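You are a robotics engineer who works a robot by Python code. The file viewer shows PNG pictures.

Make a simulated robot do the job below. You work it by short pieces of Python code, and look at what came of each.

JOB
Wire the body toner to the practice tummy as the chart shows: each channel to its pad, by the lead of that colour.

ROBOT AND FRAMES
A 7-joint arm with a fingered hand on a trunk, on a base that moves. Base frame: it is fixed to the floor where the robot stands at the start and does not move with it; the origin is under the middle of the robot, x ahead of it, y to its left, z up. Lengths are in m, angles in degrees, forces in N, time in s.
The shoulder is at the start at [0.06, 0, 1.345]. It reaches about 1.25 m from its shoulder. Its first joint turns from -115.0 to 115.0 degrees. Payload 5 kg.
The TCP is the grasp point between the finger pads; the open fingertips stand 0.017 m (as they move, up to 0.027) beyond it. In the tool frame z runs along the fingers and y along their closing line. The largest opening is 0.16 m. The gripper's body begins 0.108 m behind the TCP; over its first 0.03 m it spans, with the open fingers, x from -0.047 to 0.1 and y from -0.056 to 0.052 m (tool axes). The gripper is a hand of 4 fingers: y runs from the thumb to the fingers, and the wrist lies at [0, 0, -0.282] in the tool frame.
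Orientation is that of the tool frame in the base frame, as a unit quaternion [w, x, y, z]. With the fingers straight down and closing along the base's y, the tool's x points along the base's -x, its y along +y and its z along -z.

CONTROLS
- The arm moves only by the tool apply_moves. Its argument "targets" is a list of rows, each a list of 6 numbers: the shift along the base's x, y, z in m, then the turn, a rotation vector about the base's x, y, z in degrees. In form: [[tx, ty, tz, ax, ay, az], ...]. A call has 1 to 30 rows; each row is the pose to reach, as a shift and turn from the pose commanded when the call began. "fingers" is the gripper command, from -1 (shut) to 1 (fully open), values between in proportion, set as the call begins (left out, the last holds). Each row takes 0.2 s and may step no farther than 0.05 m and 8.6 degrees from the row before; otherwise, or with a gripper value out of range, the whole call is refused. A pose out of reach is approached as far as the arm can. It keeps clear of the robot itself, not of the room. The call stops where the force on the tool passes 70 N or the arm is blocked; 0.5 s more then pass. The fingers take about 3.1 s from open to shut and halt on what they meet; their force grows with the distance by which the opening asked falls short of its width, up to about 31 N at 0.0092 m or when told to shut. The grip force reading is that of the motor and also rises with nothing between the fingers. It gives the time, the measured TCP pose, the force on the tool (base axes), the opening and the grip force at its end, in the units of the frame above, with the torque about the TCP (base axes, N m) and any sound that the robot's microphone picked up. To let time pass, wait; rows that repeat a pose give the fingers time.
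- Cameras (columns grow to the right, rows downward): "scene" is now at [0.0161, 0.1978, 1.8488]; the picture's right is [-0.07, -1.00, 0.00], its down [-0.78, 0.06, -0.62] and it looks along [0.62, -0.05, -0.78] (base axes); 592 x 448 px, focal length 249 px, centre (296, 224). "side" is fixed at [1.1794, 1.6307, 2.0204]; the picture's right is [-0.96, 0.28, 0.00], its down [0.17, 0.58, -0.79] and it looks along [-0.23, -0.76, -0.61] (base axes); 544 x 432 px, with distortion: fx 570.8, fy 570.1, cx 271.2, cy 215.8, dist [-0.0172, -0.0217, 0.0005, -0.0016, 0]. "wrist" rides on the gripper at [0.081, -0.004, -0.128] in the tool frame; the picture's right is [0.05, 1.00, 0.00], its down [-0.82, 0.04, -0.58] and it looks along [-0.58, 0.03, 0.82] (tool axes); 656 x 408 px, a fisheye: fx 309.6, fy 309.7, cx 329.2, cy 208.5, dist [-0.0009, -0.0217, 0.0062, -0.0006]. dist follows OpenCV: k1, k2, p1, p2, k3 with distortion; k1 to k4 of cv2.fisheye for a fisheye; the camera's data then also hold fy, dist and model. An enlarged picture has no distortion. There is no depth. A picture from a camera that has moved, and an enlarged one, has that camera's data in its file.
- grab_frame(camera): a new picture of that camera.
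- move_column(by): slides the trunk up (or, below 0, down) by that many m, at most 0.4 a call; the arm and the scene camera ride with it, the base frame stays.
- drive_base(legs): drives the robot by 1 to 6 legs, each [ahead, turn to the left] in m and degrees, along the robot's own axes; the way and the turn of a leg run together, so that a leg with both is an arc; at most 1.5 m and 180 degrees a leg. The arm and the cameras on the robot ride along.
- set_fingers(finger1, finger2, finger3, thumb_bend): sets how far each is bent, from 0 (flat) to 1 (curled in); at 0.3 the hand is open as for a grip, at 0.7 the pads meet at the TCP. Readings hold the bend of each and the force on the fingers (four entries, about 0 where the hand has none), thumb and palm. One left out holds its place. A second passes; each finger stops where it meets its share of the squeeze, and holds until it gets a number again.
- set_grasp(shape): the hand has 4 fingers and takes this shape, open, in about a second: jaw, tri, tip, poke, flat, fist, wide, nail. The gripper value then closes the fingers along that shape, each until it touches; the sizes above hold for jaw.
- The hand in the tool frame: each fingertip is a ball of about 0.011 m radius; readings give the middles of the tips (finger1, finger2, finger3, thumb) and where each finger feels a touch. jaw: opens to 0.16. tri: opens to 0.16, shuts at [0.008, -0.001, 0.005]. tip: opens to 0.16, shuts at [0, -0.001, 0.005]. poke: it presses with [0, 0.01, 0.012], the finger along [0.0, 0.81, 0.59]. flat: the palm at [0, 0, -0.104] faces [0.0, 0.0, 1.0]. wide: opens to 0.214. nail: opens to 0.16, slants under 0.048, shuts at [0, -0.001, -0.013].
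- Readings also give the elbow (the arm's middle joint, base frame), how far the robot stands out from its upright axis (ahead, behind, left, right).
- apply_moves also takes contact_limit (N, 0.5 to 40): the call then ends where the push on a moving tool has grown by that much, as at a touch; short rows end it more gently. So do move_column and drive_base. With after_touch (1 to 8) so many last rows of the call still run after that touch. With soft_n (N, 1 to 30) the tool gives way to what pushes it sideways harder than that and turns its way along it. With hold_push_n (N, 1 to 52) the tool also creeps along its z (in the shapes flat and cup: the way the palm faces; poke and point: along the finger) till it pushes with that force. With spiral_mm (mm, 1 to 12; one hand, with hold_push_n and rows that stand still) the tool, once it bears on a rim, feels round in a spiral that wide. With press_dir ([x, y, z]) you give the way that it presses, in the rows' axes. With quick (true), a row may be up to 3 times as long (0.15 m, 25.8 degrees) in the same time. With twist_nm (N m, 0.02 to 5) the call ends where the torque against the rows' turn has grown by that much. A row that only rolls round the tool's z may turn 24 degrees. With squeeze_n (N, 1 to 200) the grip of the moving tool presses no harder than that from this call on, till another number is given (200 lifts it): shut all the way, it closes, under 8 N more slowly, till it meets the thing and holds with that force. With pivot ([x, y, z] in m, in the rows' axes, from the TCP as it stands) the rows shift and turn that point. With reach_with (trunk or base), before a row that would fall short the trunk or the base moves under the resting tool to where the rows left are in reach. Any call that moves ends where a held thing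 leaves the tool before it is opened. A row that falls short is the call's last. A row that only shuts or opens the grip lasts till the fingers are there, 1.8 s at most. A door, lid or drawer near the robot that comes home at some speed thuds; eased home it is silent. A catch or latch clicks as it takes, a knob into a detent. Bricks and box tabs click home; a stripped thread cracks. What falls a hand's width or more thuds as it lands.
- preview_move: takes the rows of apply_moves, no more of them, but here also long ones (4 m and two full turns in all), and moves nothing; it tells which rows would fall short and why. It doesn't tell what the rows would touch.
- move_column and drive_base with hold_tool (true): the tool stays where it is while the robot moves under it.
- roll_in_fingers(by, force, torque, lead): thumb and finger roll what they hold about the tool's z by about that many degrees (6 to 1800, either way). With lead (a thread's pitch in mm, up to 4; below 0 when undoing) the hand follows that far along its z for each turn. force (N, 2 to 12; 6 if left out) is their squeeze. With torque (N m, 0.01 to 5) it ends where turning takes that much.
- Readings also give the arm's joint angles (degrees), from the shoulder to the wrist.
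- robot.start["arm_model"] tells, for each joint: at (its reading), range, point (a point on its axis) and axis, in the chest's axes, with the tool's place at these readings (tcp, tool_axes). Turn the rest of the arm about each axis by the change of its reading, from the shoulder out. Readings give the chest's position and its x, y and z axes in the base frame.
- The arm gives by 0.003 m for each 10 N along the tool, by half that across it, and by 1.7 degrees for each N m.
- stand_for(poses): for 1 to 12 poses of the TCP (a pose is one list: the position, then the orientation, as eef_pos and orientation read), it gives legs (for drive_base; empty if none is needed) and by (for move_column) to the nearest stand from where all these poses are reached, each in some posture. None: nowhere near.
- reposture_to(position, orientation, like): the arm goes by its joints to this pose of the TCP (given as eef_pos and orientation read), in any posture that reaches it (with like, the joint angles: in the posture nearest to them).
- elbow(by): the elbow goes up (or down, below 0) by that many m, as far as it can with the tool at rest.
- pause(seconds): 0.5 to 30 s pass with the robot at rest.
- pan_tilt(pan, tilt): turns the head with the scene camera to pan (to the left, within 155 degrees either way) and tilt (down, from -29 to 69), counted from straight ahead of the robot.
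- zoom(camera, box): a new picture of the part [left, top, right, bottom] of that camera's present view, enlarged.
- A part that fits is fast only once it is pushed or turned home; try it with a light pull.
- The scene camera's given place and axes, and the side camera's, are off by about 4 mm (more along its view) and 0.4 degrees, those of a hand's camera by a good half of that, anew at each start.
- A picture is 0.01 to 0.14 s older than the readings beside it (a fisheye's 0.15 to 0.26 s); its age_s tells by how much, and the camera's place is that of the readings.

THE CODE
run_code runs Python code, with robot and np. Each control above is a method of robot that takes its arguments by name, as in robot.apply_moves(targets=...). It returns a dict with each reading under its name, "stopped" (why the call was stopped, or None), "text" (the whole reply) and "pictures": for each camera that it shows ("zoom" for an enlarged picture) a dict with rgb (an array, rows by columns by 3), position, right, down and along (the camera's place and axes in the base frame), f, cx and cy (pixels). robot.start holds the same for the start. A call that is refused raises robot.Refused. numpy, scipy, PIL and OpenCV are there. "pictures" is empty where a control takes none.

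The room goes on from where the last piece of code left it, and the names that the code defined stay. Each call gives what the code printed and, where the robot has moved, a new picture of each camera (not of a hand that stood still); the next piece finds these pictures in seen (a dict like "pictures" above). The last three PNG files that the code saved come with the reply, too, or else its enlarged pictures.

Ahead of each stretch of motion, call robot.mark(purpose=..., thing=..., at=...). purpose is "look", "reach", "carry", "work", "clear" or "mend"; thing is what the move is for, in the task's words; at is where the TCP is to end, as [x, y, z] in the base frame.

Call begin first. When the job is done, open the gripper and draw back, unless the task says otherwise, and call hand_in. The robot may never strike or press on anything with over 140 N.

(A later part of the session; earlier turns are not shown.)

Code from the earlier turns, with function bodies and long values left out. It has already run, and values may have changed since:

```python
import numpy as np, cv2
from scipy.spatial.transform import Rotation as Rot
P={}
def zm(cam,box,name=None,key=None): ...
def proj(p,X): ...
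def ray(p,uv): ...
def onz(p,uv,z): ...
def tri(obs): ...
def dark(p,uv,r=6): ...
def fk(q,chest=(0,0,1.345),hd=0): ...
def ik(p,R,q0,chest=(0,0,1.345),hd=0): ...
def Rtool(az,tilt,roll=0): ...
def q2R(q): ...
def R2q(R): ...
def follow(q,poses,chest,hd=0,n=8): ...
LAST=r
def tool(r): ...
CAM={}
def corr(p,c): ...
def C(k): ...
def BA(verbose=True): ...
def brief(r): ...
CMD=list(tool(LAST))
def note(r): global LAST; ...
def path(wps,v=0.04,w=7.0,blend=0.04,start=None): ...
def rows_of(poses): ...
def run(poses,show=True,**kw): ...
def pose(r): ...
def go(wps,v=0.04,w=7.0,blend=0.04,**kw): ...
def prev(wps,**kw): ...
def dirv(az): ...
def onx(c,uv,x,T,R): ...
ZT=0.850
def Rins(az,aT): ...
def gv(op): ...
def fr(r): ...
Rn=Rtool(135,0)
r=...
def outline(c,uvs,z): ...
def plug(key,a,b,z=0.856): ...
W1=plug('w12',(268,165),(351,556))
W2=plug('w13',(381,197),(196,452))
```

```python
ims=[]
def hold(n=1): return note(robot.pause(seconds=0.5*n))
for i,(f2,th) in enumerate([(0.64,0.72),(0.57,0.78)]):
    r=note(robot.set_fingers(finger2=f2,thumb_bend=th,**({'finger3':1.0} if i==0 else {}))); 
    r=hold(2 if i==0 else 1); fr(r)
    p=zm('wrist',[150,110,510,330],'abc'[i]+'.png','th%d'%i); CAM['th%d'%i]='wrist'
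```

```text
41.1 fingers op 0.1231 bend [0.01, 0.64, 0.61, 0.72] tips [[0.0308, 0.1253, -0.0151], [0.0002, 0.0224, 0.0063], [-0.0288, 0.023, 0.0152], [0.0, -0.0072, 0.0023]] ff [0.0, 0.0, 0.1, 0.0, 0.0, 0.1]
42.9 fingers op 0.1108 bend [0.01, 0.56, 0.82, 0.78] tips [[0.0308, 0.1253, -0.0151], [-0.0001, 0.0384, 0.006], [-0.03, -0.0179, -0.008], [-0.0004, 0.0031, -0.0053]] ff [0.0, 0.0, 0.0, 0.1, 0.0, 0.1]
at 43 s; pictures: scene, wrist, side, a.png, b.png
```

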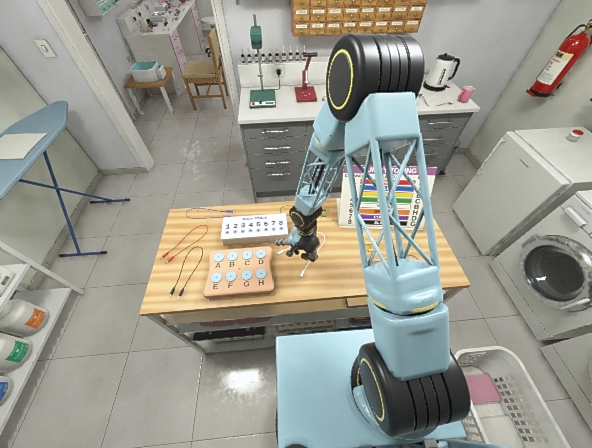

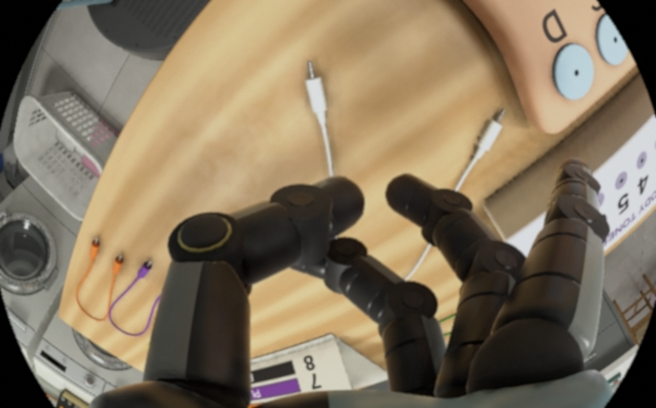

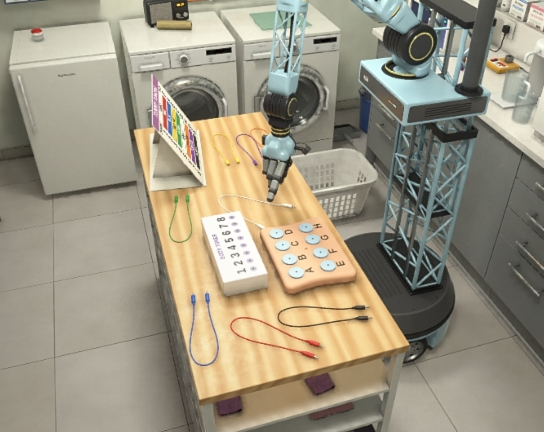

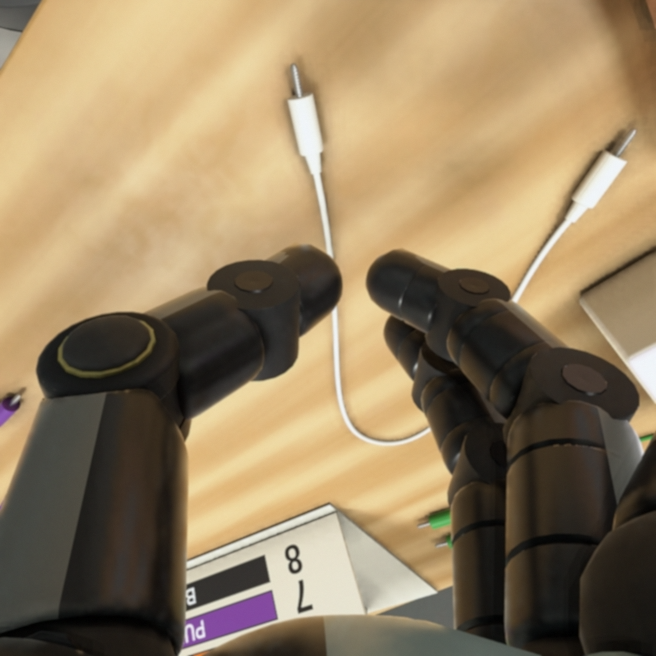

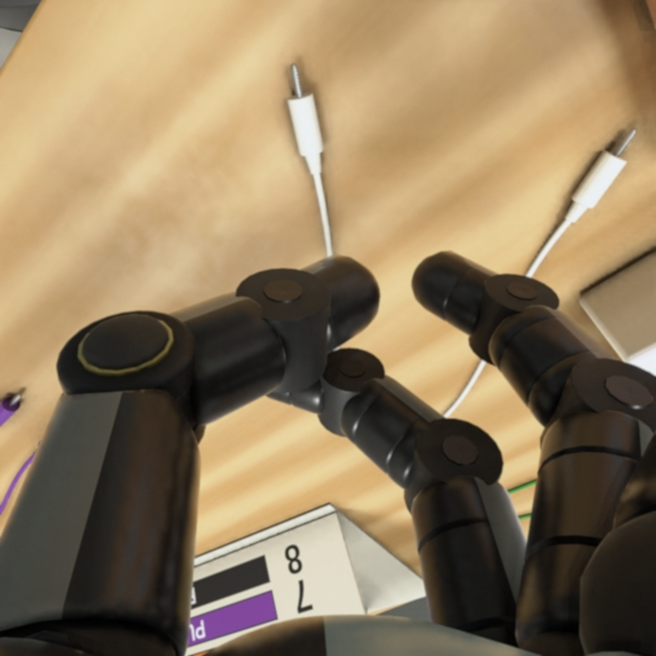

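```python
T,R=tool(LAST)
# camera in the tool frame (calibrated), so that stored hand pictures can be read in tool axes
cw=C('th1'); CT=dict(position=R.T@(cw['position']-T),right=R.T@cw['right'],down=R.T@cw['down'],along=R.T@cw['along']); print(CT)
def CTk(key): 
    q={a:b for a,b in P[key].items() if a!='rgb'}; q.update(CT); return q
def onxt(key,uv,x):
    o,d=ray(CTk(key),uv); return o+d*(x-o[0])/d[0]
for nm,key,uv,tipc,x in [('th .64','w2',(69,201),(-0.0254,0.0042),0.015),('th .695 loaded','w9',(63,288),(-0.0137,0.005),0.015),('th .72','w5',None,None,0),('th .72','th0',(253,280),(-0.0072,0.0023),0.015),('th .78','th1',(282,291),(0.0031,-0.0053),0.015),
   ('f .64','w2',(446,209),(0.0237,0.0068),0.013),('f .64','th0',(475,287),(0.0224,0.0063),0.013),('f .57','th1',(523,293),(0.0384,0.006),0.013)]:
    if uv is None: continue
    j=onxt(key,uv,x); d=np.array(tipc)-j[1:]; print(nm,j,'len %.4f slant %.0f'%(np.linalg.norm(d),np.degrees(np.arctan2(abs(d[0]),d[1]))))
# visual ball sizes
for key,uvs,cs in [('w8',[(293,285),(377,300)],None)]:
    print([onxt(key,u,0) for u in uvs])
```

```text
{'position': array([ 0.0836, -0.0061, -0.1269]), 'right': array([ 0.0539,  0.9986, -0.0034]), 'down': array([-0.8154,  0.0422, -0.5774]), 'along': array([-0.5765,  0.0338,  0.8164])}
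th .64 [ 0.015  -0.035  -0.0202] len 0.0262 slant 22
th .695 loaded [ 0.015  -0.0259 -0.0187] len 0.0266 slant 27
th .72 [ 0.015  -0.0219 -0.0196] len 0.0264 slant 34
th .78 [ 0.015  -0.0137 -0.0243] len 0.0254 slant 41
f .64 [ 0.013   0.0413 -0.0138] len 0.0271 slant 40
f .64 [ 0.013  0.041 -0.015] len 0.0283 slant 41
f .57 [ 0.013   0.0543 -0.0171] len 0.0280 slant 35
[array([ 0.    , -0.0046,  0.0077]), array([0.    , 0.0048, 0.0053])]
at 43 s; pictures: none, as the robot has not moved
```

```python
print('thumb PIP',onxt('th1',(125,345),0.017))
def Rx(a): return Rot.from_euler('x',a,degrees=True).as_matrix()
RHO=30
def Rgrasp(az,t,rho=None): return Rtool(az,t)@Rx(-(RHO if rho is None else rho))
Rg=Rgrasp(148.8,58)
pin=np.array([0,0.0185,-0.001])
for nm,f in [('thumb',(0,0.006,-0.0085)),('f2',(0,0.031,0.006)),('f2 open',(0,0.041,0.006)),('f3',(-0.03,0.1237,-0.014)),('f1',(0.03,0.1237,-0.014)),('wrist',(0,0,-0.282)),('cam',(0.081,0,-0.128))]:
    print(nm,Rg@(np.array(f)-pin))
tip,az=W1; g=tip-0.031*dirv(az); g[2]=ZT+0.0125; Tg=g-Rg@pin
prev([(Tg+[0,0,0.03],Rg)])
```

```text
thumb PIP [ 0.017  -0.0452 -0.0506]
thumb [-0.0074 -0.0126  0.0001]
f2 [0.0076 0.0122 0.0001]
f2 open [0.0157 0.0174 0.0027]
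f3 [0.1037 0.0361 0.0084]
f1 [0.0766 0.0526 0.0593]
wrist [ 0.0887 -0.2367  0.1241]
cam [-0.0048 -0.09    0.1221]
every row is in reach
fingertips at the last pose, as now bent (base frame): [[0.755, 0.19, 0.95], [0.69, 0.153, 0.893], [0.663, 0.104, 0.859], [0.666, 0.126, 0.889]]
at 43 s; pictures: scene, wrist, side
```

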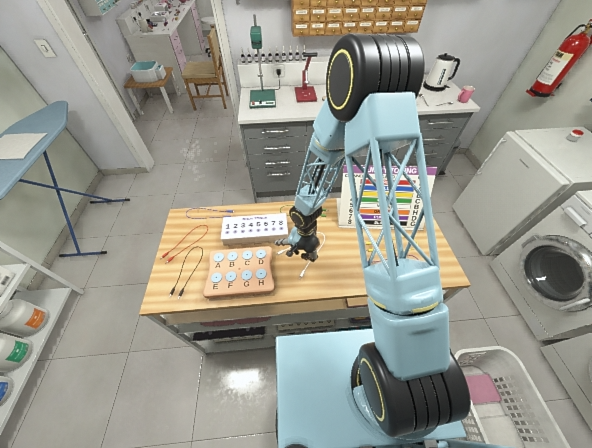

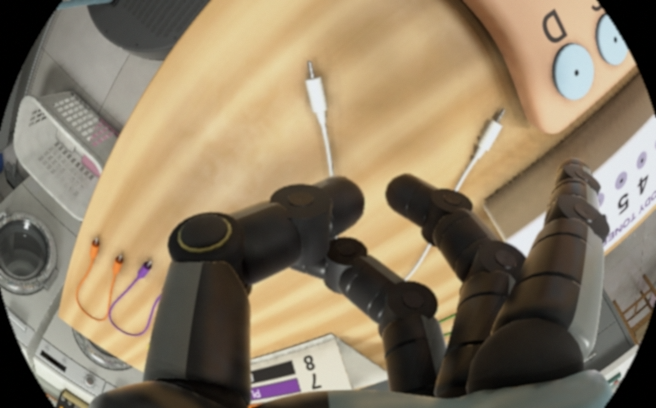

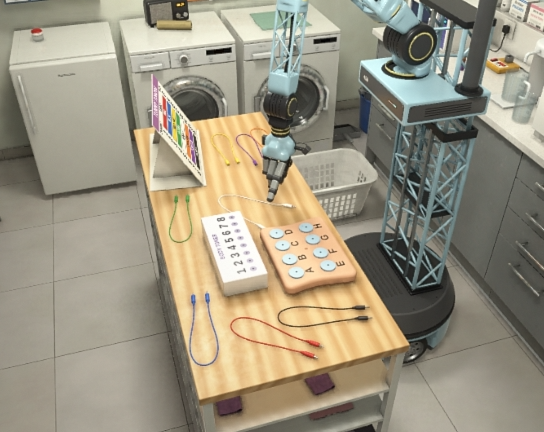

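```python
RHO=28; TH=0.795
robot.mark(purpose='reach',thing='plug of the white lead',at=Tg.tolist())
r=note(robot.set_fingers(finger2=0.54,thumb_bend=TH,finger3=0.0)); fr(r)
pin=np.array([0,0.018,-0.0008])
Rg=Rgrasp(az,57); Tg=g-Rg@pin+0.003*Rg@Rx(RHO)@np.array([0,-1,0])
r=go([(Tg+[0,0,0.07],Rg),(Tg+[0,0,0.02],Rg)],v=0.02,w=5,blend=0.02); fr(r)
zm('wrist',[280,110,440,270],'c.png','w14');CAM['w14']='wrist'
zm('side',[245,150,335,222],'b.png')
zm('scene',[270,220,370,295],'a.png')
```

```text
44.2 fingers op 0.1093 bend [0.01, 0.54, 0.57, 0.78] tips [[0.0308, 0.1253, -0.0151], [0.0, 0.0419, 0.0059], [-0.0291, 0.0345, 0.0126], [-0.0005, 0.005, -0.0064]] ff [0.0, 0.1, 0.1, 0.0, 0.0, 0.0]
t 48.1 stop: None | pos [0.6589, 0.1252, 0.8753] F [0.3, -0.2, 1.1]  Tq [-0.03, -0.02, -0.01]
   bend [0.01, 0.54, 0.0, 0.78] ff [0.0, 0.1, 0.0, 0.2, 0.0, 0.0] q [49.1, 88.1, 45.6, 105.0, -13.8, 47.5, -50.3]
   > joints allow a turn about the tool's z of: [280.0, -100.0]
48.1 fingers op 0.1092 bend [0.01, 0.54, 0.0, 0.78] tips [[0.0308, 0.1253, -0.0151], [0.0, 0.0419, 0.0059], [-0.0306, 0.1267, -0.0168], [-0.0005, 0.005, -0.0064]] ff [0.0, 0.1, 0.0, 0.2, 0.0, 0.0]
at 48 s; pictures: scene, wrist, side, c.png, b.png, a.png
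```

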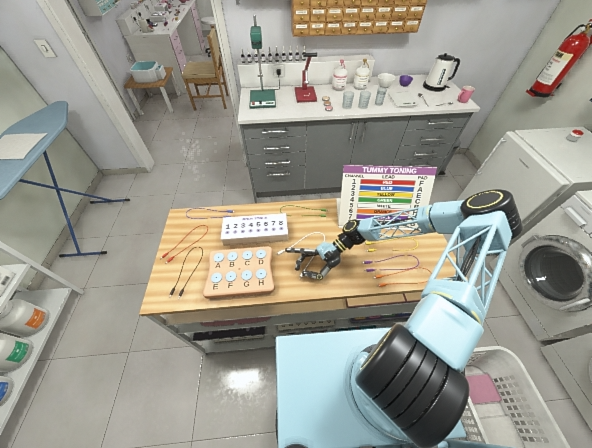

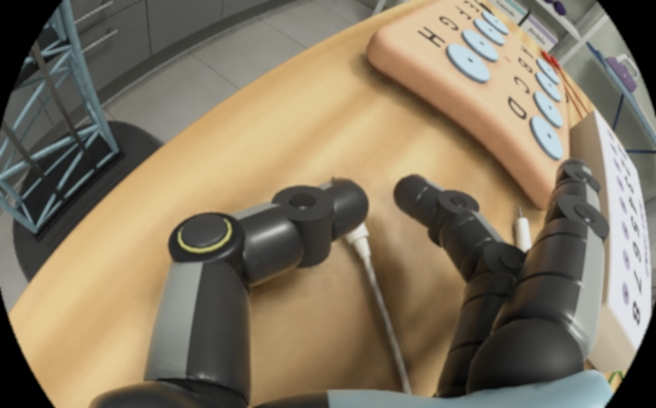

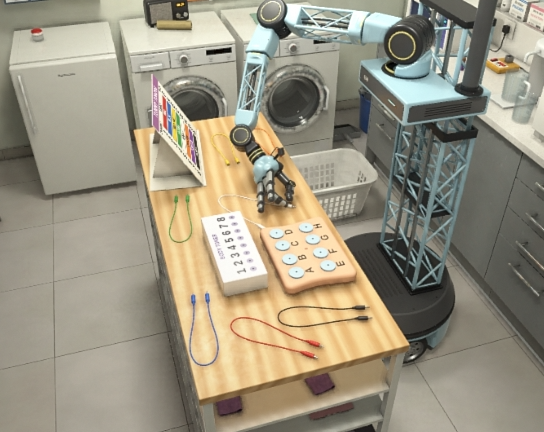

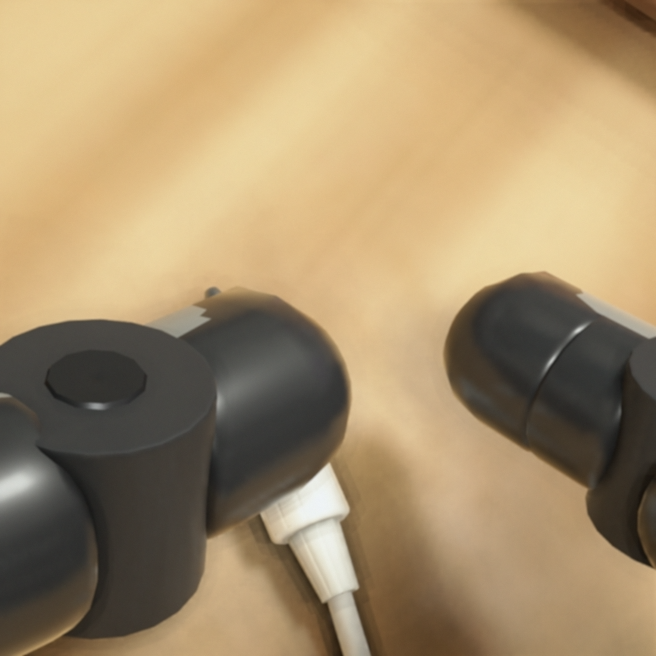

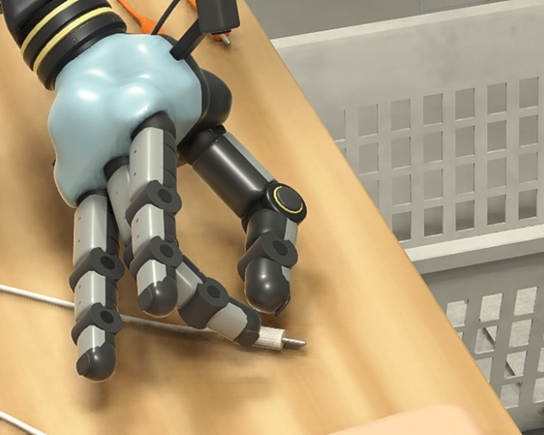

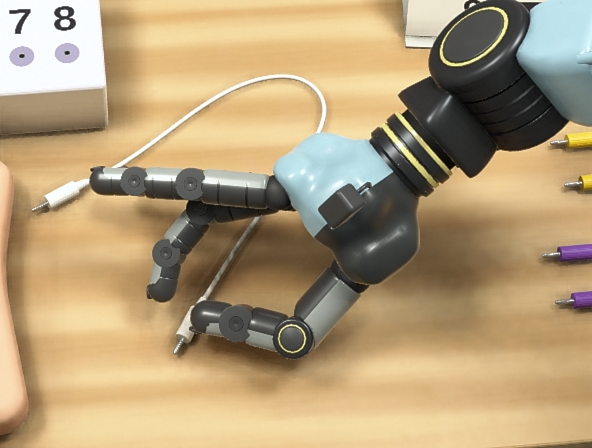

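```python
tip2,az2=plug('w14',(212,288),(343,593))
T,R=tool(LAST); n=dirv(az2-90)
for i in (1,3): 
    X=T+R@np.array(LAST['fingertips'][i])-tip2; print('along %.4f lateral %.4f z %.4f'%(X@dirv(az2),X@n,X[2]+0.006))
r=go([(Tg+[0,0,0.004],Rg)],v=0.008,show=False)
r=go([(Tg+[0,0,-0.006],Rg)],v=0.002,contact_limit=3); fr(r)
T,R=tool(LAST)
for i in (1,2,3): 
    X=T+R@np.array(LAST['fingertips'][i])-tip2; print('along %.4f lateral %.4f z %.4f'%(X@dirv(az2),X@n,X[2]+0.006))
zm('wrist',[280,110,440,270],'c.png','w15');CAM['w15']='wrist'
zm('side',[245,150,335,222],'b.png')
```

```text
tip [0.6515 0.1486 0.856 ] az 149.0 len 0.0502
along -0.0306 lateral 0.0235 z 0.0329
along -0.0253 lateral -0.0148 z 0.0292
t 50.6 stop: stopped in row 4: the force on the tool changed by as much as was asked; the commanded pose now lies on the row's line, as far along as the tool got | pos [0.6607, 0.123, 0.8593] F [2.7, -2.3, 7.1]  Tq [0.04, -0.06, -0.02]
   bend [0.01, 0.54, 0.0, 0.77] ff [0.0, 0.0, 0.0, 0.0, 6.9, 0.0] q [48.7, 89.4, 45.0, 103.5, -14.1, 47.6, -51.1]
   > touch: [-, -, -, [-0.007, 0.0069, 0.0099]]
   > joints allow a turn about the tool's z of: [280.0, -100.0]
   > stopped in row 4: the force on the tool changed by as much as was asked; the commanded pose now lies on the row's line, as far along as the tool got
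50.6 fingers op 0.1089 bend [0.01, 0.54, 0.0, 0.77] tips [[0.0308, 0.1253, -0.0151], [0.0, 0.0419, 0.0059], [-0.0306, 0.1267, -0.0168], [-0.0012, 0.0048, -0.0063]] ff [0.0, 0.0, 0.0, 0.0, 6.9, 0.0]
along -0.0333 lateral 0.0225 z 0.0170
along -0.1003 lateral 0.0866 z 0.0236
along -0.0282 lateral -0.0159 z 0.0125
at 51 s; pictures: scene, wrist, side, c.png, b.png
```

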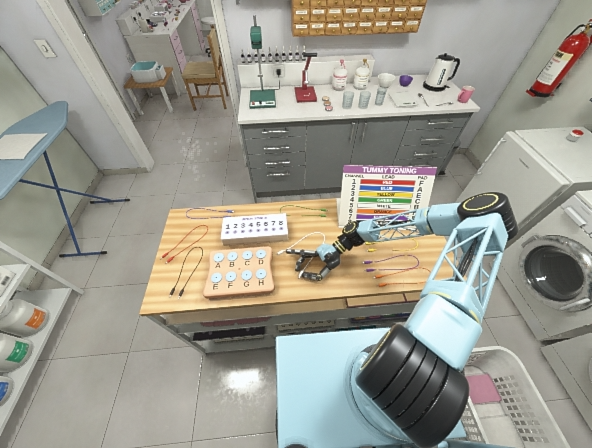

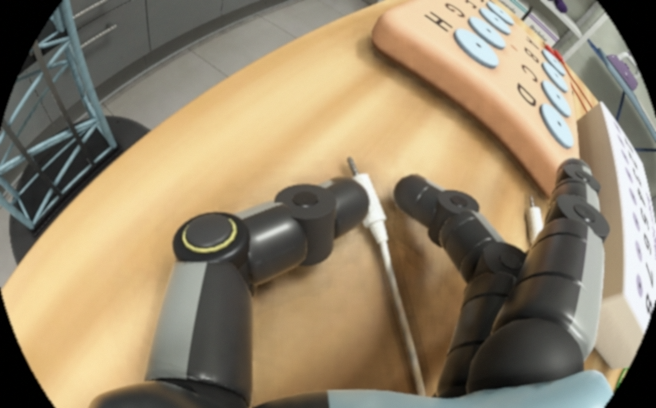

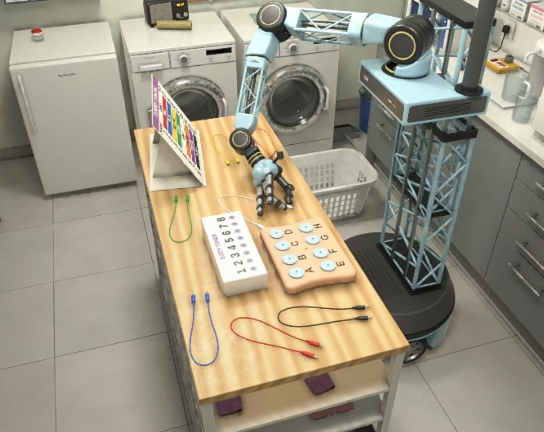

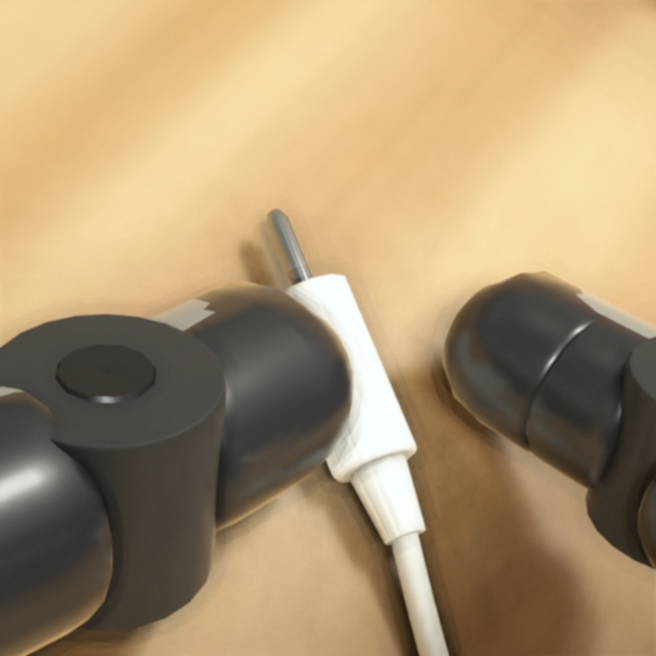

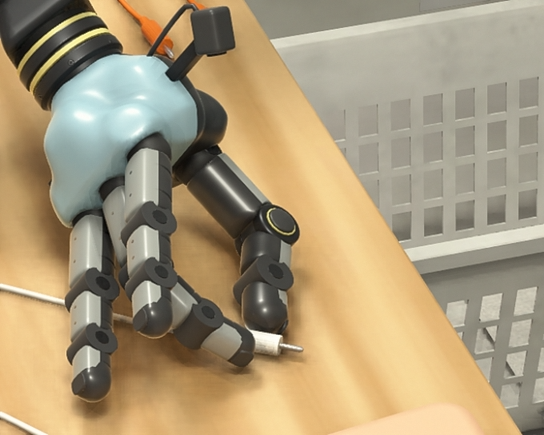

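```python
T,R=CMD[0].copy(),CMD[1].copy()
piv=np.array([-0.007,0.0069,0.0099]); Pw=T+R@piv
Rg=Rtool(az,55,6)@Rx(-RHO)
r=go([(Pw-Rg@piv+[0,0,0.0006]-0.0007*n,Rg)],v=0.01,w=2); fr(r)
r=note(robot.set_fingers(finger2=0.60)); brief(r); fr(r)
def rel(tip,az,idx=(1,2,3)):
    T,R=tool(LAST); n=dirv(az-90)
    for i in idx:
        X=T+R@np.array(LAST['fingertips'][i])-tip; print(i,'along %.4f lateral %.4f z %.4f'%(X@dirv(az),X@n,X[2]+0.006))
rel(tip2,az2)
zm('wrist',[280,110,440,270],'c.png','w16');CAM['w16']='wrist'
zm('side',[245,150,335,222],'b.png')
```

```text
t 52.0 stop: None | pos [0.6604, 0.1252, 0.861] F [-0.5, 0.1, 6.1]  Tq [0.04, -0.01, -0.01]
   bend [0.01, 0.54, 0.0, 0.75] ff [0.0, 0.0, 0.0, 0.0, 6.2, 0.0] q [45.4, 85.5, 43.3, 105.2, -14.1, 45.0, -46.2]
   > touch: [-, -, -, [-0.0071, 0.0029, 0.0097]]
   > joints allow a turn about the tool's z of: [280.0, -120.0]
52.0 fingers op 0.1133 bend [0.01, 0.54, 0.0, 0.75] tips [[0.0308, 0.1253, -0.0151], [0.0, 0.0419, 0.0059], [-0.0306, 0.1267, -0.0168], [0.0002, 0.0012, -0.0049]] ff [0.0, 0.0, 0.0, 0.0, 6.2, 0.0]
t 52.9 stop: None | pos [0.6604, 0.1252, 0.8611] F [-0.6, 1.0, 3.8] [-0.18, 1.09, 5.21] Tq [0.0, -0.02, -0.01]
   bend [0.01, 0.6, 0.0, 0.75] ff [0.0, 0.2, 0.1, 0.0, 5.3, 0.0] q [45.4, 85.5, 43.3, 105.1, -14.1, 45.0, -46.2]
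   > touch: [-, -, -, [-0.007, 0.0021, 0.0113]]
52.9 fingers op 0.1132 bend [0.01, 0.6, 0.0, 0.75] tips [[0.0308, 0.1253, -0.0151], [0.0003, 0.0312, 0.0058], [-0.0306, 0.1267, -0.0168], [-0.0004, 0.0008, -0.0049]] ff [0.0, 0.2, 0.1, 0.0, 5.3, 0.0]
1 along -0.0274 lateral 0.0152 z 0.0136
2 along -0.0984 lateral 0.0895 z 0.0173
3 along -0.0237 lateral -0.0168 z 0.0136
at 53 s; pictures: scene, wrist, side, c.png, b.png
```

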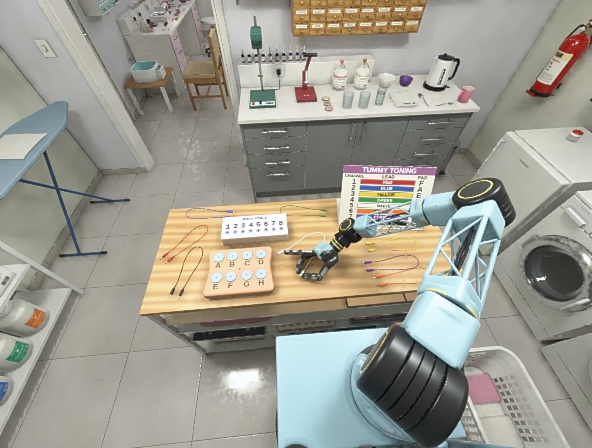

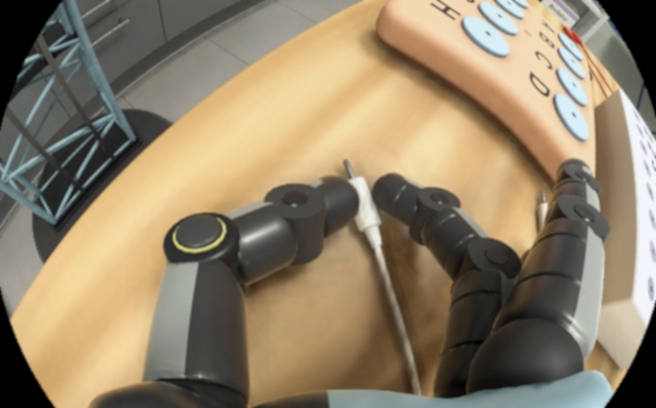

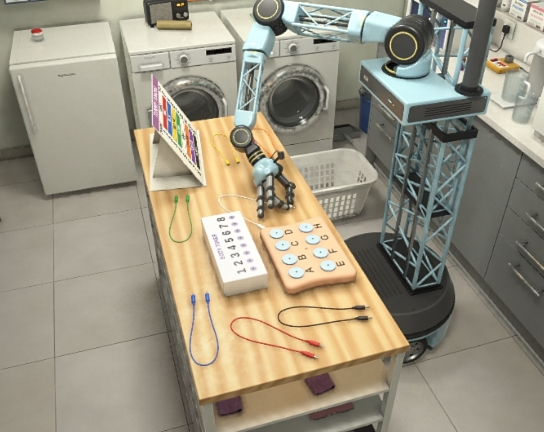

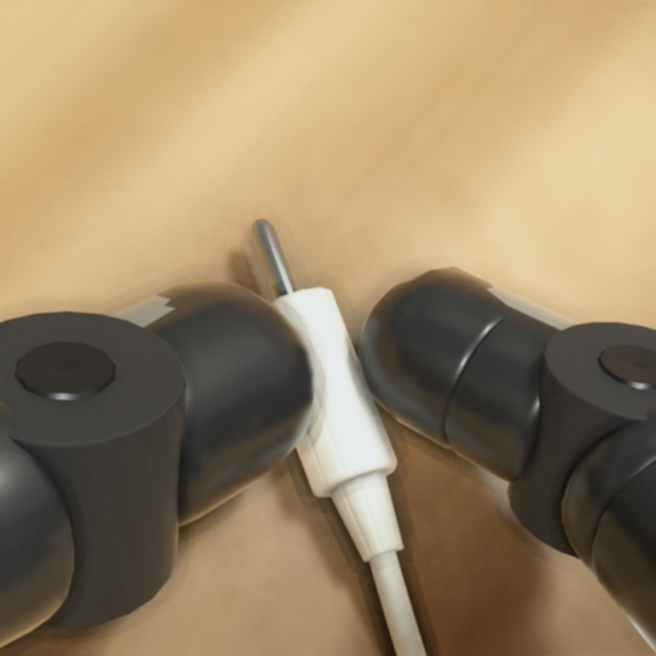

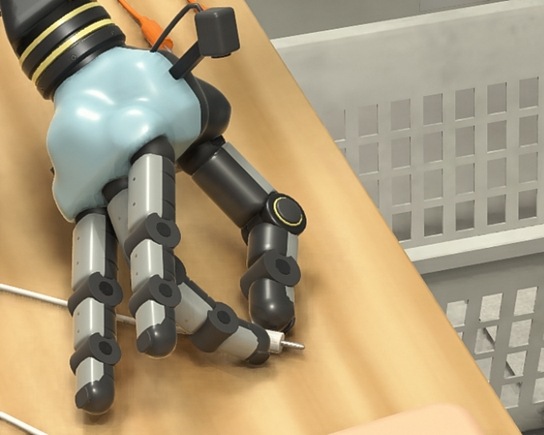

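```python
TB=[0.64,0.70,0.72,0.78,0.795,0.85,0.9]
def thumb(b):
    y=np.interp(b,TB,[-0.025,-0.013,-0.0075,0.0031,0.005,0.0115,0.016]); z=np.interp(b,TB,[0.004,0.004,0.0026,-0.005,-0.0066,-0.0145,-0.022]); s=np.radians(np.interp(b,TB,[22,28,33,41,43,50,56]))
    B=np.array([0,y,z]); al=np.array([0,np.sin(s),np.cos(s)]); bk=np.array([0,-np.cos(s),np.sin(s)])
    return B,B+0.0127*al+0.0084*bk,B-0.026*al,np.array([0,np.interp(b,[0.64,0.7,0.78,0.9],[-0.062,-0.053,-0.045,-0.035]),-0.0506]),B+0.0115*bk
def fing(b):
    B=np.array([0,0.011+(0.7-b)*0.2,0.006]); s=np.radians(40+(b-0.64)*80)
    al=np.array([0,-np.sin(s),np.cos(s)]); bk=np.array([0,np.cos(s),np.sin(s)])
    return B,B+0.0112*al+0.0074*bk,B-0.028*al
ex=np.array([1.,0,0])
def ev(bt,t,rho,om,hf=0.0005,show=False):
    Rr=Rtool(0,t,-om)@Rx(-rho); a=Rr.T@np.array([1.,0,0]); u=Rr.T@np.array([0,0,1.]); l=Rr.T@np.array([0,-1.,0])
    Bt,N,IP,PIP,Nb=thumb(bt)
    def state(bf):
        Bf,Nf,DIP=fing(bf)
        z0=min(Bf@u-0.0107,(Nf-0.0062*ex)@u,(N-0.0068*ex)@u,(Nb-0.0068*ex)@u)-hf   # table level
        # nail edge contact: lateral place of the plug axis
        xs=np.linspace(-0.0068,0.0068,137); E=N+xs[:,None]*ex; dz=E@u-z0-0.006; ok=np.abs(dz)<0.006
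        lat=np.where(ok,E@l+np.sqrt(np.clip(0.006**2-dz**2,0,1)),-1); i=lat.argmax(); L=lat[i]
        d=np.hypot(Bf@l-L,Bf@u-z0-0.006)
        return d-0.0157,Bf,z0,L,E[i],dz[i],xs[i]
    from scipy.optimize import brentq
    try: bf=brentq(lambda b:state(b)[0],0.5,0.68)
    except Exception: return None
    _,Bf,z0,L,E,dz,xs=state(bf)
    gam=np.degrees(np.arcsin(-dz/0.006)); alp=np.degrees(np.arctan2(Bf@u-z0-0.006,Bf@l-L))
    gapT=np.hypot(Bt@l-L,Bt@u-z0-0.006)-0.0167
    o=dict(bt=bt,t=t,rho=rho,om=om,bf=round(bf,3),gam=round(gam),alp=round(alp),along=round((E-Bf)@a*1e3,1),xs=round(xs*1e3,1),gapT=round(gapT*1e3,1),
      hN=round(((N-0.0068*ex)@u-z0)*1e3,1),hF=round((Bf@u-z0)*1e3,1),hIP=round((IP@u-z0-0.013)*1e3),hPIP=round((PIP@u-z0-0.015)*1e3),h3=round((np.array([-0.03,0.126,-0.016])@u-z0-0.012)*1e3))
    back=-a; o['iF1']=round((np.array([0.03,0.126,-0.016])-Bf)@back*1e3); o['iPIP']=round((PIP-Bf)@back*1e3); o['iN']=round((N+0.0068*ex-Bf)@back*1e3)
    return o
for bt in [0.76,0.80,0.85]:
  for t in [45,55]:
    for rho in [5,12,20]:
      for om in [0,10,20]:
        o=ev(bt,t,rho,om)
        if o and abs(o['along'])<4.5 and o['gapT']>-1.5 and o['hPIP']>0: print(' '.join('%s=%s'%(k,float(v)) for k,v in o.items()))
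```

```text
bt=0.76 t=45.0 rho=5.0 om=0.0 bf=0.651 gam=0.0 alp=32.0 along=3.5 xs=-3.4 gapT=-1.1 hN=3.6 hF=14.4 hIP=19.0 hPIP=35.0 h3=3.0 iF1=1.0 iPIP=36.0 iN=-11.0
bt=0.8 t=45.0 rho=5.0 om=0.0 bf=0.617 gam=-12.0 alp=32.0 along=-2.4 xs=-6.8 gapT=2.4 hN=7.2 hF=14.4 hIP=22.0 hPIP=35.0 h3=3.0 iF1=0.0 iPIP=35.0 iN=-7.0
bt=0.8 t=45.0 rho=5.0 om=10.0 bf=0.609 gam=10.0 alp=31.0 along=-0.7 xs=-4.5 gapT=0.2 hN=3.4 hF=14.1 hIP=13.0 hPIP=21.0 h3=19.0 iF1=0.0 iPIP=35.0 iN=-7.0
bt=0.8 t=45.0 rho=5.0 om=20.0 bf=0.606 gam=20.0 alp=33.0 along=1.4 xs=-1.6 gapT=-1.4 hN=0.5 hF=14.6 hIP=5.0 hPIP=6.0 h3=35.0 iF1=0.0 iPIP=35.0 iN=-7.0
bt=0.8 t=45.0 rho=12.0 om=0.0 bf=0.613 gam=0.0 alp=32.0 along=-0.1 xs=-5.9 gapT=1.7 hN=5.4 hF=14.3 hIP=18.0 hPIP=28.0 h3=11.0 iF1=8.0 iPIP=29.0 iN=-9.0
bt=0.8 t=45.0 rho=12.0 om=10.0 bf=0.606 gam=10.0 alp=30.0 along=3.4 xs=-1.3 gapT=-0.7 hN=1.1 hF=13.7 hIP=8.0 hPIP=12.0 h3=25.0 iF1=8.0 iPIP=28.0 iN=-9.0
bt=0.8 t=55.0 rho=5.0 om=0.0 bf=0.613 gam=0.0 alp=28.0 along=-0.9 xs=-6.5 gapT=0.3 hN=5.7 hF=13.3 hIP=17.0 hPIP=27.0 h3=-6.0 iF1=8.0 iPIP=41.0 iN=-7.0
bt=0.8 t=55.0 rho=12.0 om=0.0 bf=0.61 gam=0.0 alp=27.0 along=2.2 xs=-4.6 gapT=0.0 hN=4.2 hF=13.2 hIP=13.0 hPIP=21.0 h3=1.0 iF1=17.0 iPIP=33.0 iN=-9.0
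bt=0.85 t=55.0 rho=20.0 om=0.0 bf=0.58 gam=-7.0 alp=26.0 along=-3.1 xs=-6.8 gapT=3.4 hN=6.7 hF=12.9 hIP=11.0 hPIP=14.0 h3=6.0 iF1=25.0 iPIP=23.0 iN=-5.0
at 53 s; pictures: none, as the robot has not moved
```

```python
res=[]
for bt in [0.79,0.805,0.82,0.835,0.85]:
  for t in [48,52,56,60,64]:
    for rho in [-4,0,4,8,12,16]:
      for om in [5,10,15,20]:
        o=ev(bt,t,rho,om)
        if o and abs(o['along'])<2.5 and o['gapT']>-0.6 and o['hPIP']>2 and o['h3']>2 and o['xs']>-6.3: res.append(o)
res.sort(key=lambda o:o['alp']-o['gam'])
for o in res[:25]: print(' '.join('%s=%s'%(k,float(v)) for k,v in o.items()))
```

```text
bt=0.82 t=48.0 rho=8.0 om=15.0 bf=0.592 gam=15.0 alp=28.0 along=-0.9 xs=-3.1 gapT=-0.3 hN=1.8 hF=13.3 hIP=6.0 hPIP=7.0 h3=25.0 iF1=6.0 iPIP=34.0 iN=-6.0
bt=0.835 t=56.0 rho=12.0 om=10.0 bf=0.583 gam=10.0 alp=24.0 along=-1.6 xs=-4.1 gapT=0.2 hN=2.7 hF=12.4 hIP=5.0 hPIP=5.0 h3=13.0 iF1=17.0 iPIP=33.0 iN=-4.0
bt=0.835 t=52.0 rho=16.0 om=10.0 bf=0.582 gam=10.0 alp=25.0 along=-0.3 xs=-3.4 gapT=0.7 hN=2.3 hF=12.6 hIP=4.0 hPIP=3.0 h3=20.0 iF1=18.0 iPIP=27.0 iN=-6.0
bt=0.82 t=52.0 rho=12.0 om=10.0 bf=0.592 gam=10.0 alp=26.0 along=0.5 xs=-3.2 gapT=-0.1 hN=2.1 hF=13.0 hIP=6.0 hPIP=8.0 h3=18.0 iF1=14.0 iPIP=31.0 iN=-7.0
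bt=0.835 t=52.0 rho=12.0 om=10.0 bf=0.583 gam=10.0 alp=26.0 along=-2.4 xs=-4.9 gapT=1.0 hN=3.5 hF=12.9 hIP=7.0 hPIP=7.0 h3=17.0 iF1=14.0 iPIP=31.0 iN=-5.0
bt=0.82 t=48.0 rho=16.0 om=10.0 bf=0.591 gam=10.0 alp=27.0 along=2.1 xs=-2.0 gapT=0.2 hN=1.4 hF=13.1 hIP=5.0 hPIP=5.0 h3=25.0 iF1=15.0 iPIP=25.0 iN=-8.0
bt=0.82 t=52.0 rho=8.0 om=10.0 bf=0.593 gam=10.0 alp=27.0 along=-1.6 xs=-4.7 gapT=0.2 hN=3.3 hF=13.2 hIP=9.0 hPIP=12.0 h3=15.0 iF1=9.0 iPIP=36.0 iN=-5.0
bt=0.835 t=48.0 rho=16.0 om=10.0 bf=0.583 gam=10.0 alp=27.0 along=-1.0 xs=-4.0 gapT=1.4 hN=2.9 hF=13.1 hIP=6.0 hPIP=5.0 h3=24.0 iF1=14.0 iPIP=25.0 iN=-6.0
bt=0.82 t=48.0 rho=12.0 om=10.0 bf=0.593 gam=10.0 alp=28.0 along=-0.3 xs=-3.8 gapT=0.6 hN=2.8 hF=13.4 hIP=8.0 hPIP=10.0 h3=22.0 iF1=10.0 iPIP=30.0 iN=-7.0
bt=0.835 t=60.0 rho=16.0 om=5.0 bf=0.583 gam=5.0 alp=23.0 along=-0.1 xs=-4.2 gapT=0.4 hN=3.2 hF=12.1 hIP=6.0 hPIP=6.0 h3=4.0 iF1=25.0 iPIP=29.0 iN=-5.0
bt=0.805 t=48.0 rho=8.0 om=10.0 bf=0.604 gam=10.0 alp=29.0 along=0.5 xs=-3.5 gapT=-0.3 hN=2.5 hF=13.7 hIP=10.0 hPIP=15.0 h3=19.0 iF1=6.0 iPIP=34.0 iN=-7.0
bt=0.805 t=48.0 rho=4.0 om=10.0 bf=0.606 gam=10.0 alp=30.0 along=-1.6 xs=-5.1 gapT=0.2 hN=3.7 hF=13.9 hIP=13.0 hPIP=19.0 h3=15.0 iF1=1.0 iPIP=38.0 iN=-6.0
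bt=0.82 t=56.0 rho=16.0 om=5.0 bf=0.592 gam=5.0 alp=25.0 along=1.9 xs=-3.4 gapT=0.1 hN=2.7 hF=12.6 hIP=7.0 hPIP=9.0 h3=9.0 iF1=22.0 iPIP=28.0 iN=-8.0
bt=0.835 t=56.0 rho=16.0 om=5.0 bf=0.584 gam=5.0 alp=25.0 along=-0.9 xs=-4.9 gapT=1.2 hN=3.9 hF=12.6 hIP=7.0 hPIP=9.0 h3=9.0 iF1=22.0 iPIP=28.0 iN=-6.0
bt=0.82 t=56.0 rho=8.0 om=5.0 bf=0.595 gam=5.0 alp=26.0 along=-2.0 xs=-5.8 gapT=0.4 hN=4.7 hF=13.0 hIP=11.0 hPIP=16.0 h3=3.0 iF1=12.0 iPIP=38.0 iN=-5.0
bt=0.82 t=56.0 rho=12.0 om=5.0 bf=0.594 gam=5.0 alp=26.0 along=-0.1 xs=-4.7 gapT=0.3 hN=3.7 hF=12.8 hIP=9.0 hPIP=13.0 h3=6.0 iF1=17.0 iPIP=33.0 iN=-6.0
bt=0.82 t=52.0 rho=16.0 om=5.0 bf=0.593 gam=5.0 alp=27.0 along=1.1 xs=-3.9 gapT=0.8 hN=3.2 hF=13.1 hIP=9.0 hPIP=11.0 h3=14.0 iF1=19.0 iPIP=27.0 iN=-8.0
bt=0.835 t=52.0 rho=16.0 om=5.0 bf=0.585 gam=5.0 alp=27.0 along=-1.8 xs=-5.7 gapT=1.9 hN=4.6 hF=13.1 hIP=9.0 hPIP=11.0 h3=13.0 iF1=18.0 iPIP=27.0 iN=-6.0
bt=0.805 t=52.0 rho=12.0 om=5.0 bf=0.604 gam=5.0 alp=28.0 along=2.0 xs=-3.6 gapT=-0.2 hN=3.0 hF=13.3 hIP=10.0 hPIP=16.0 h3=11.0 iF1=14.0 iPIP=32.0 iN=-8.0
bt=0.82 t=52.0 rho=12.0 om=5.0 bf=0.595 gam=5.0 alp=28.0 along=-1.0 xs=-5.4 gapT=1.1 hN=4.4 hF=13.3 hIP=11.0 hPIP=16.0 h3=11.0 iF1=14.0 iPIP=32.0 iN=-7.0
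bt=0.805 t=52.0 rho=8.0 om=5.0 bf=0.606 gam=5.0 alp=29.0 along=-0.1 xs=-5.0 gapT=0.1 hN=4.0 hF=13.5 hIP=13.0 hPIP=20.0 h3=8.0 iF1=9.0 iPIP=36.0 iN=-7.0
bt=0.82 t=48.0 rho=16.0 om=5.0 bf=0.594 gam=5.0 alp=29.0 along=0.3 xs=-4.5 gapT=1.4 hN=3.8 hF=13.5 hIP=10.0 hPIP=14.0 h3=18.0 iF1=15.0 iPIP=25.0 iN=-8.0
bt=0.79 t=48.0 rho=8.0 om=5.0 bf=0.617 gam=5.0 alp=30.0 along=1.8 xs=-3.8 gapT=-0.4 hN=3.3 hF=14.0 hIP=14.0 hPIP=23.0 h3=12.0 iF1=6.0 iPIP=34.0 iN=-9.0
bt=0.805 t=48.0 rho=8.0 om=5.0 bf=0.607 gam=5.0 alp=30.0 along=-1.0 xs=-5.7 gapT=0.9 hN=4.6 hF=13.9 hIP=15.0 hPIP=23.0 h3=11.0 iF1=6.0 iPIP=34.0 iN=-7.0
bt=0.805 t=48.0 rho=12.0 om=5.0 bf=0.605 gam=5.0 alp=30.0 along=1.2 xs=-4.1 gapT=0.5 hN=3.5 hF=13.8 hIP=12.0 hPIP=18.0 h3=15.0 iF1=11.0 iPIP=30.0 iN=-8.0
at 53 s; pictures: none, as the robot has not moved
```

```python
GP=dict(bt=0.83,t=54,rho=13,om=11); o=ev(**GP); print(o)
def Rgrasp(az): return Rtool(az,GP['t'],-GP['om'])@Rx(-GP['rho'])
R0=Rgrasp(0); aT=R0.T@np.array([1.,0,0]); uT=R0.T@np.array([0,0,1.]); lT=R0.T@np.array([0,-1.,0])
Bf=fing(o['bf'])[0]; al=np.radians(o['alp'])
Q=Bf-0.0157*np.cos(al)*lT-(o['hF']/1e3-0.006)*uT; print('Q',Q,'a',aT,'u',uT,'l',lT)
def grasp_pose(tip,az,back=0.031,side=0.002):
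    Rg=Rgrasp(az); g=tip-back*dirv(az); g[2]=ZT+0.006
    return g-Rg@(Q+side*lT),Rg
Tg,Rg=grasp_pose(tip2,az2)
r=note(robot.set_fingers(finger2=0.53))
r=go([(CMD[0]+[0,0,0.012]-0.003*n,CMD[1]),(Tg+[0,0,0.014],Rg)],v=0.01,w=4,blend=0.004,show=False)
r=note(robot.set_fingers(thumb_bend=GP['bt'])); fr(r); print(thumb(GP['bt'])[0])
rel(tip2,az2)
zm('wrist',[280,110,440,270],'c.png','w17');CAM['w17']='wrist'
zm('side',[245,150,335,222],'b.png')
```

```text
{'bt': 0.83, 't': 54, 'rho': 13, 'om': 11, 'bf': 0.585, 'gam': 11, 'alp': 25, 'along': np.float64(-0.2), 'xs': np.float64(-3.1), 'gapT': np.float64(-0.1), 'hN': np.float64(1.9), 'hF': np.float64(12.5), 'hIP': 4, 'hPIP': 3, 'h3': 17, 'iF1': 16, 'iPIP': 31, 'iN': -6}
Q [-0.003   0.0187  0.0047] a [ 0.5878 -0.182   0.7883] u [ 0.7942  0.3157 -0.5193] l [-0.1544  0.9312  0.3301]
56.4 fingers op 0.1026 bend [0.01, 0.53, 0.0, 0.82] tips [[0.0308, 0.1253, -0.0151], [0.0001, 0.0444, 0.0057], [-0.0306, 0.1267, -0.0168], [-0.0006, 0.0107, -0.0119]] ff [0.0, 0.0, 0.0, 0.1, 0.0, 0.0]
[ 0.      0.0091 -0.0116]
1 along -0.0326 lateral 0.0238 z 0.0287
2 along -0.0832 lateral 0.0979 z 0.0418
3 along -0.0408 lateral -0.0133 z 0.0267
at 56 s; pictures: scene, wrist, side, c.png, b.png
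```

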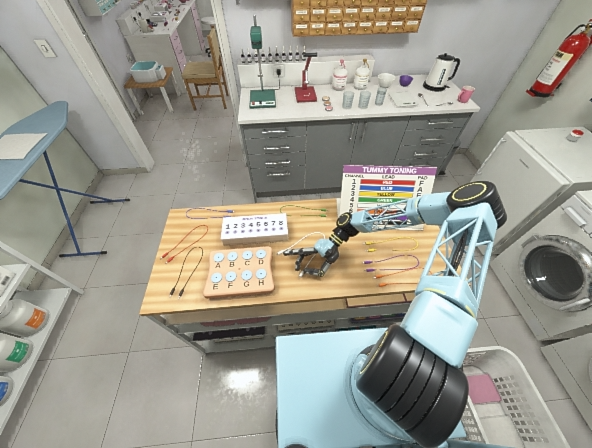

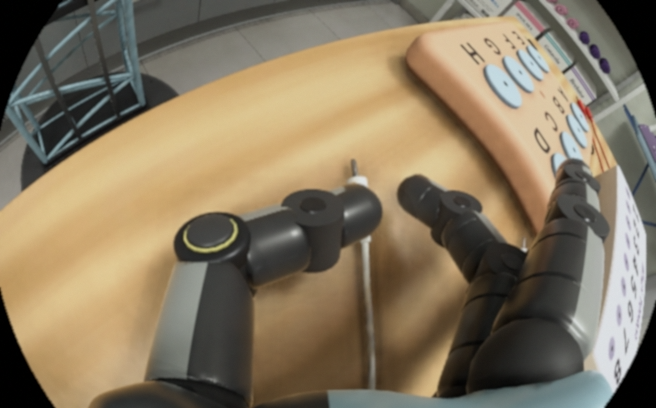

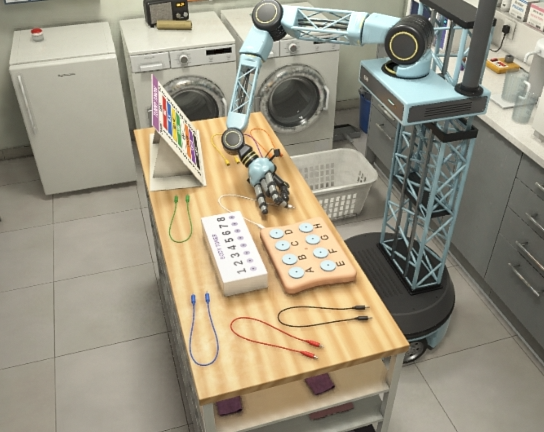

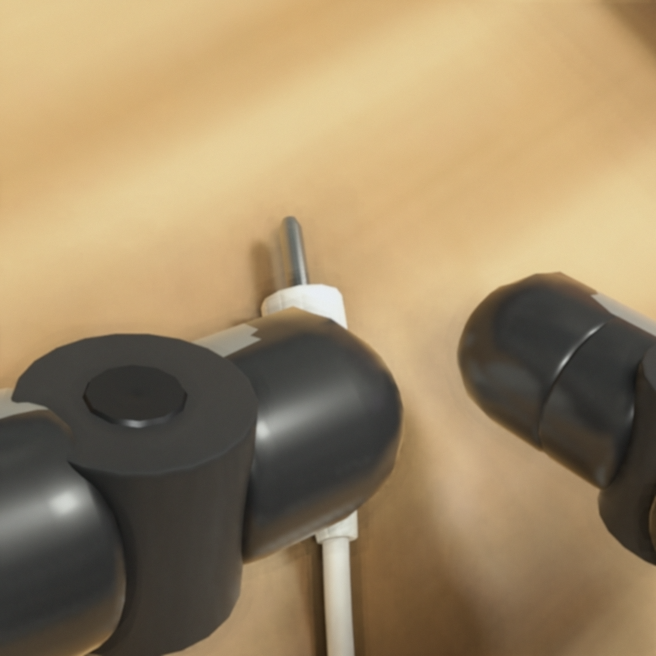

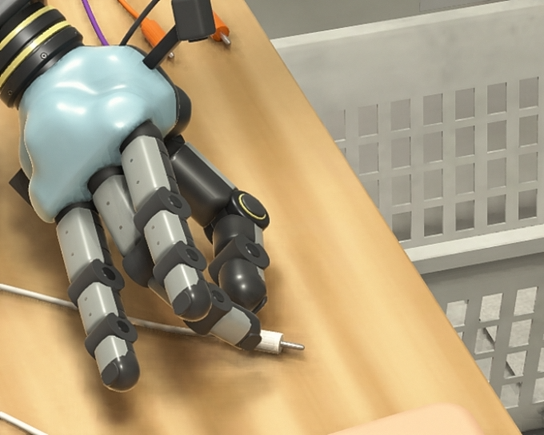

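```python
tip2,az2=plug('w17',(290,217),(337,538))
rel(tip2,az2,(1,3))
Tg,Rg=grasp_pose(tip2,az2,side=0.004)
r=go([(Tg+[0,0,0.004],Rg)],v=0.008,show=False)
r=go([(Tg+[0,0,-0.0005],Rg)],v=0.0012,contact_limit=2.5); fr(r); rel(tip2,az2)
r=note(robot.set_fingers(finger2=0.585)); brief(r); fr(r); rel(tip2,az2)
zm('wrist',[280,110,440,270],'c.png','w18');CAM['w18']='wrist'
zm('side',[245,150,335,222],'b.png')
```

```text
tip [0.6533 0.1538 0.856 ] az 146.5 len 0.0506
1 along -0.0329 lateral 0.0198 z 0.0287
3 along -0.0428 lateral -0.0168 z 0.0267
t 59.1 stop: stopped in row 5: the force on the tool changed by as much as was asked; the commanded pose now lies on the row's line, as far along as the tool got | pos [0.6646, 0.1206, 0.8556] F [-0.7, 0.4, -0.2]  Tq [-0.01, 0.03, 0.03]
   bend [0.01, 0.53, 0.0, 0.86] ff [0.0, 0.1, 0.0, 0.0, 0.0, 0.0] q [45.0, 88.5, 45.2, 100.5, -17.8, 52.5, -55.7]
   > joints allow a turn about the tool's z of: [290.0, -100.0]
   > stopped in row 5: the force on the tool changed by as much as was asked; the commanded pose now lies on the row's line, as far along as the tool got
59.1 fingers op 0.0978 bend [0.01, 0.53, 0.0, 0.86] tips [[0.0308, 0.1253, -0.0151], [0.0001, 0.0444, 0.0057], [-0.0306, 0.1267, -0.0168], [0.0, 0.0168, -0.0221]] ff [0.0, 0.1, 0.0, 0.0, 0.0, 0.0]
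1 along -0.0309 lateral 0.0218 z 0.0166
2 along -0.0810 lateral 0.0962 z 0.0296
3 along -0.0482 lateral -0.0129 z 0.0223
t 60.0 stop: None | pos [0.6646, 0.1206, 0.8556] F [-0.5, 0.8, 0.7] [-0.16, 0.39, -0.01] Tq [0.04, 0.03, 0.02]
   bend [0.01, 0.58, 0.0, 0.85] ff [0.0, 0.2, 0.0, 0.0, 0.1, 0.1] q [45.0, 88.5, 45.2, 100.5, -17.8, 52.5, -55.7]
60.0 fingers op 0.0995 bend [0.01, 0.58, 0.0, 0.85] tips [[0.0308, 0.1253, -0.0151], [-0.0004, 0.0345, 0.0058], [-0.0306, 0.1267, -0.0168], [0.0001, 0.0153, -0.0188]] ff [0.0, 0.2, 0.0, 0.0, 0.1, 0.1]
1 along -0.0294 lateral 0.0127 z 0.0131
2 along -0.0810 lateral 0.0962 z 0.0296
3 along -0.0453 lateral -0.0132 z 0.0202
at 60 s; pictures: scene, wrist, side, c.png, b.png
```

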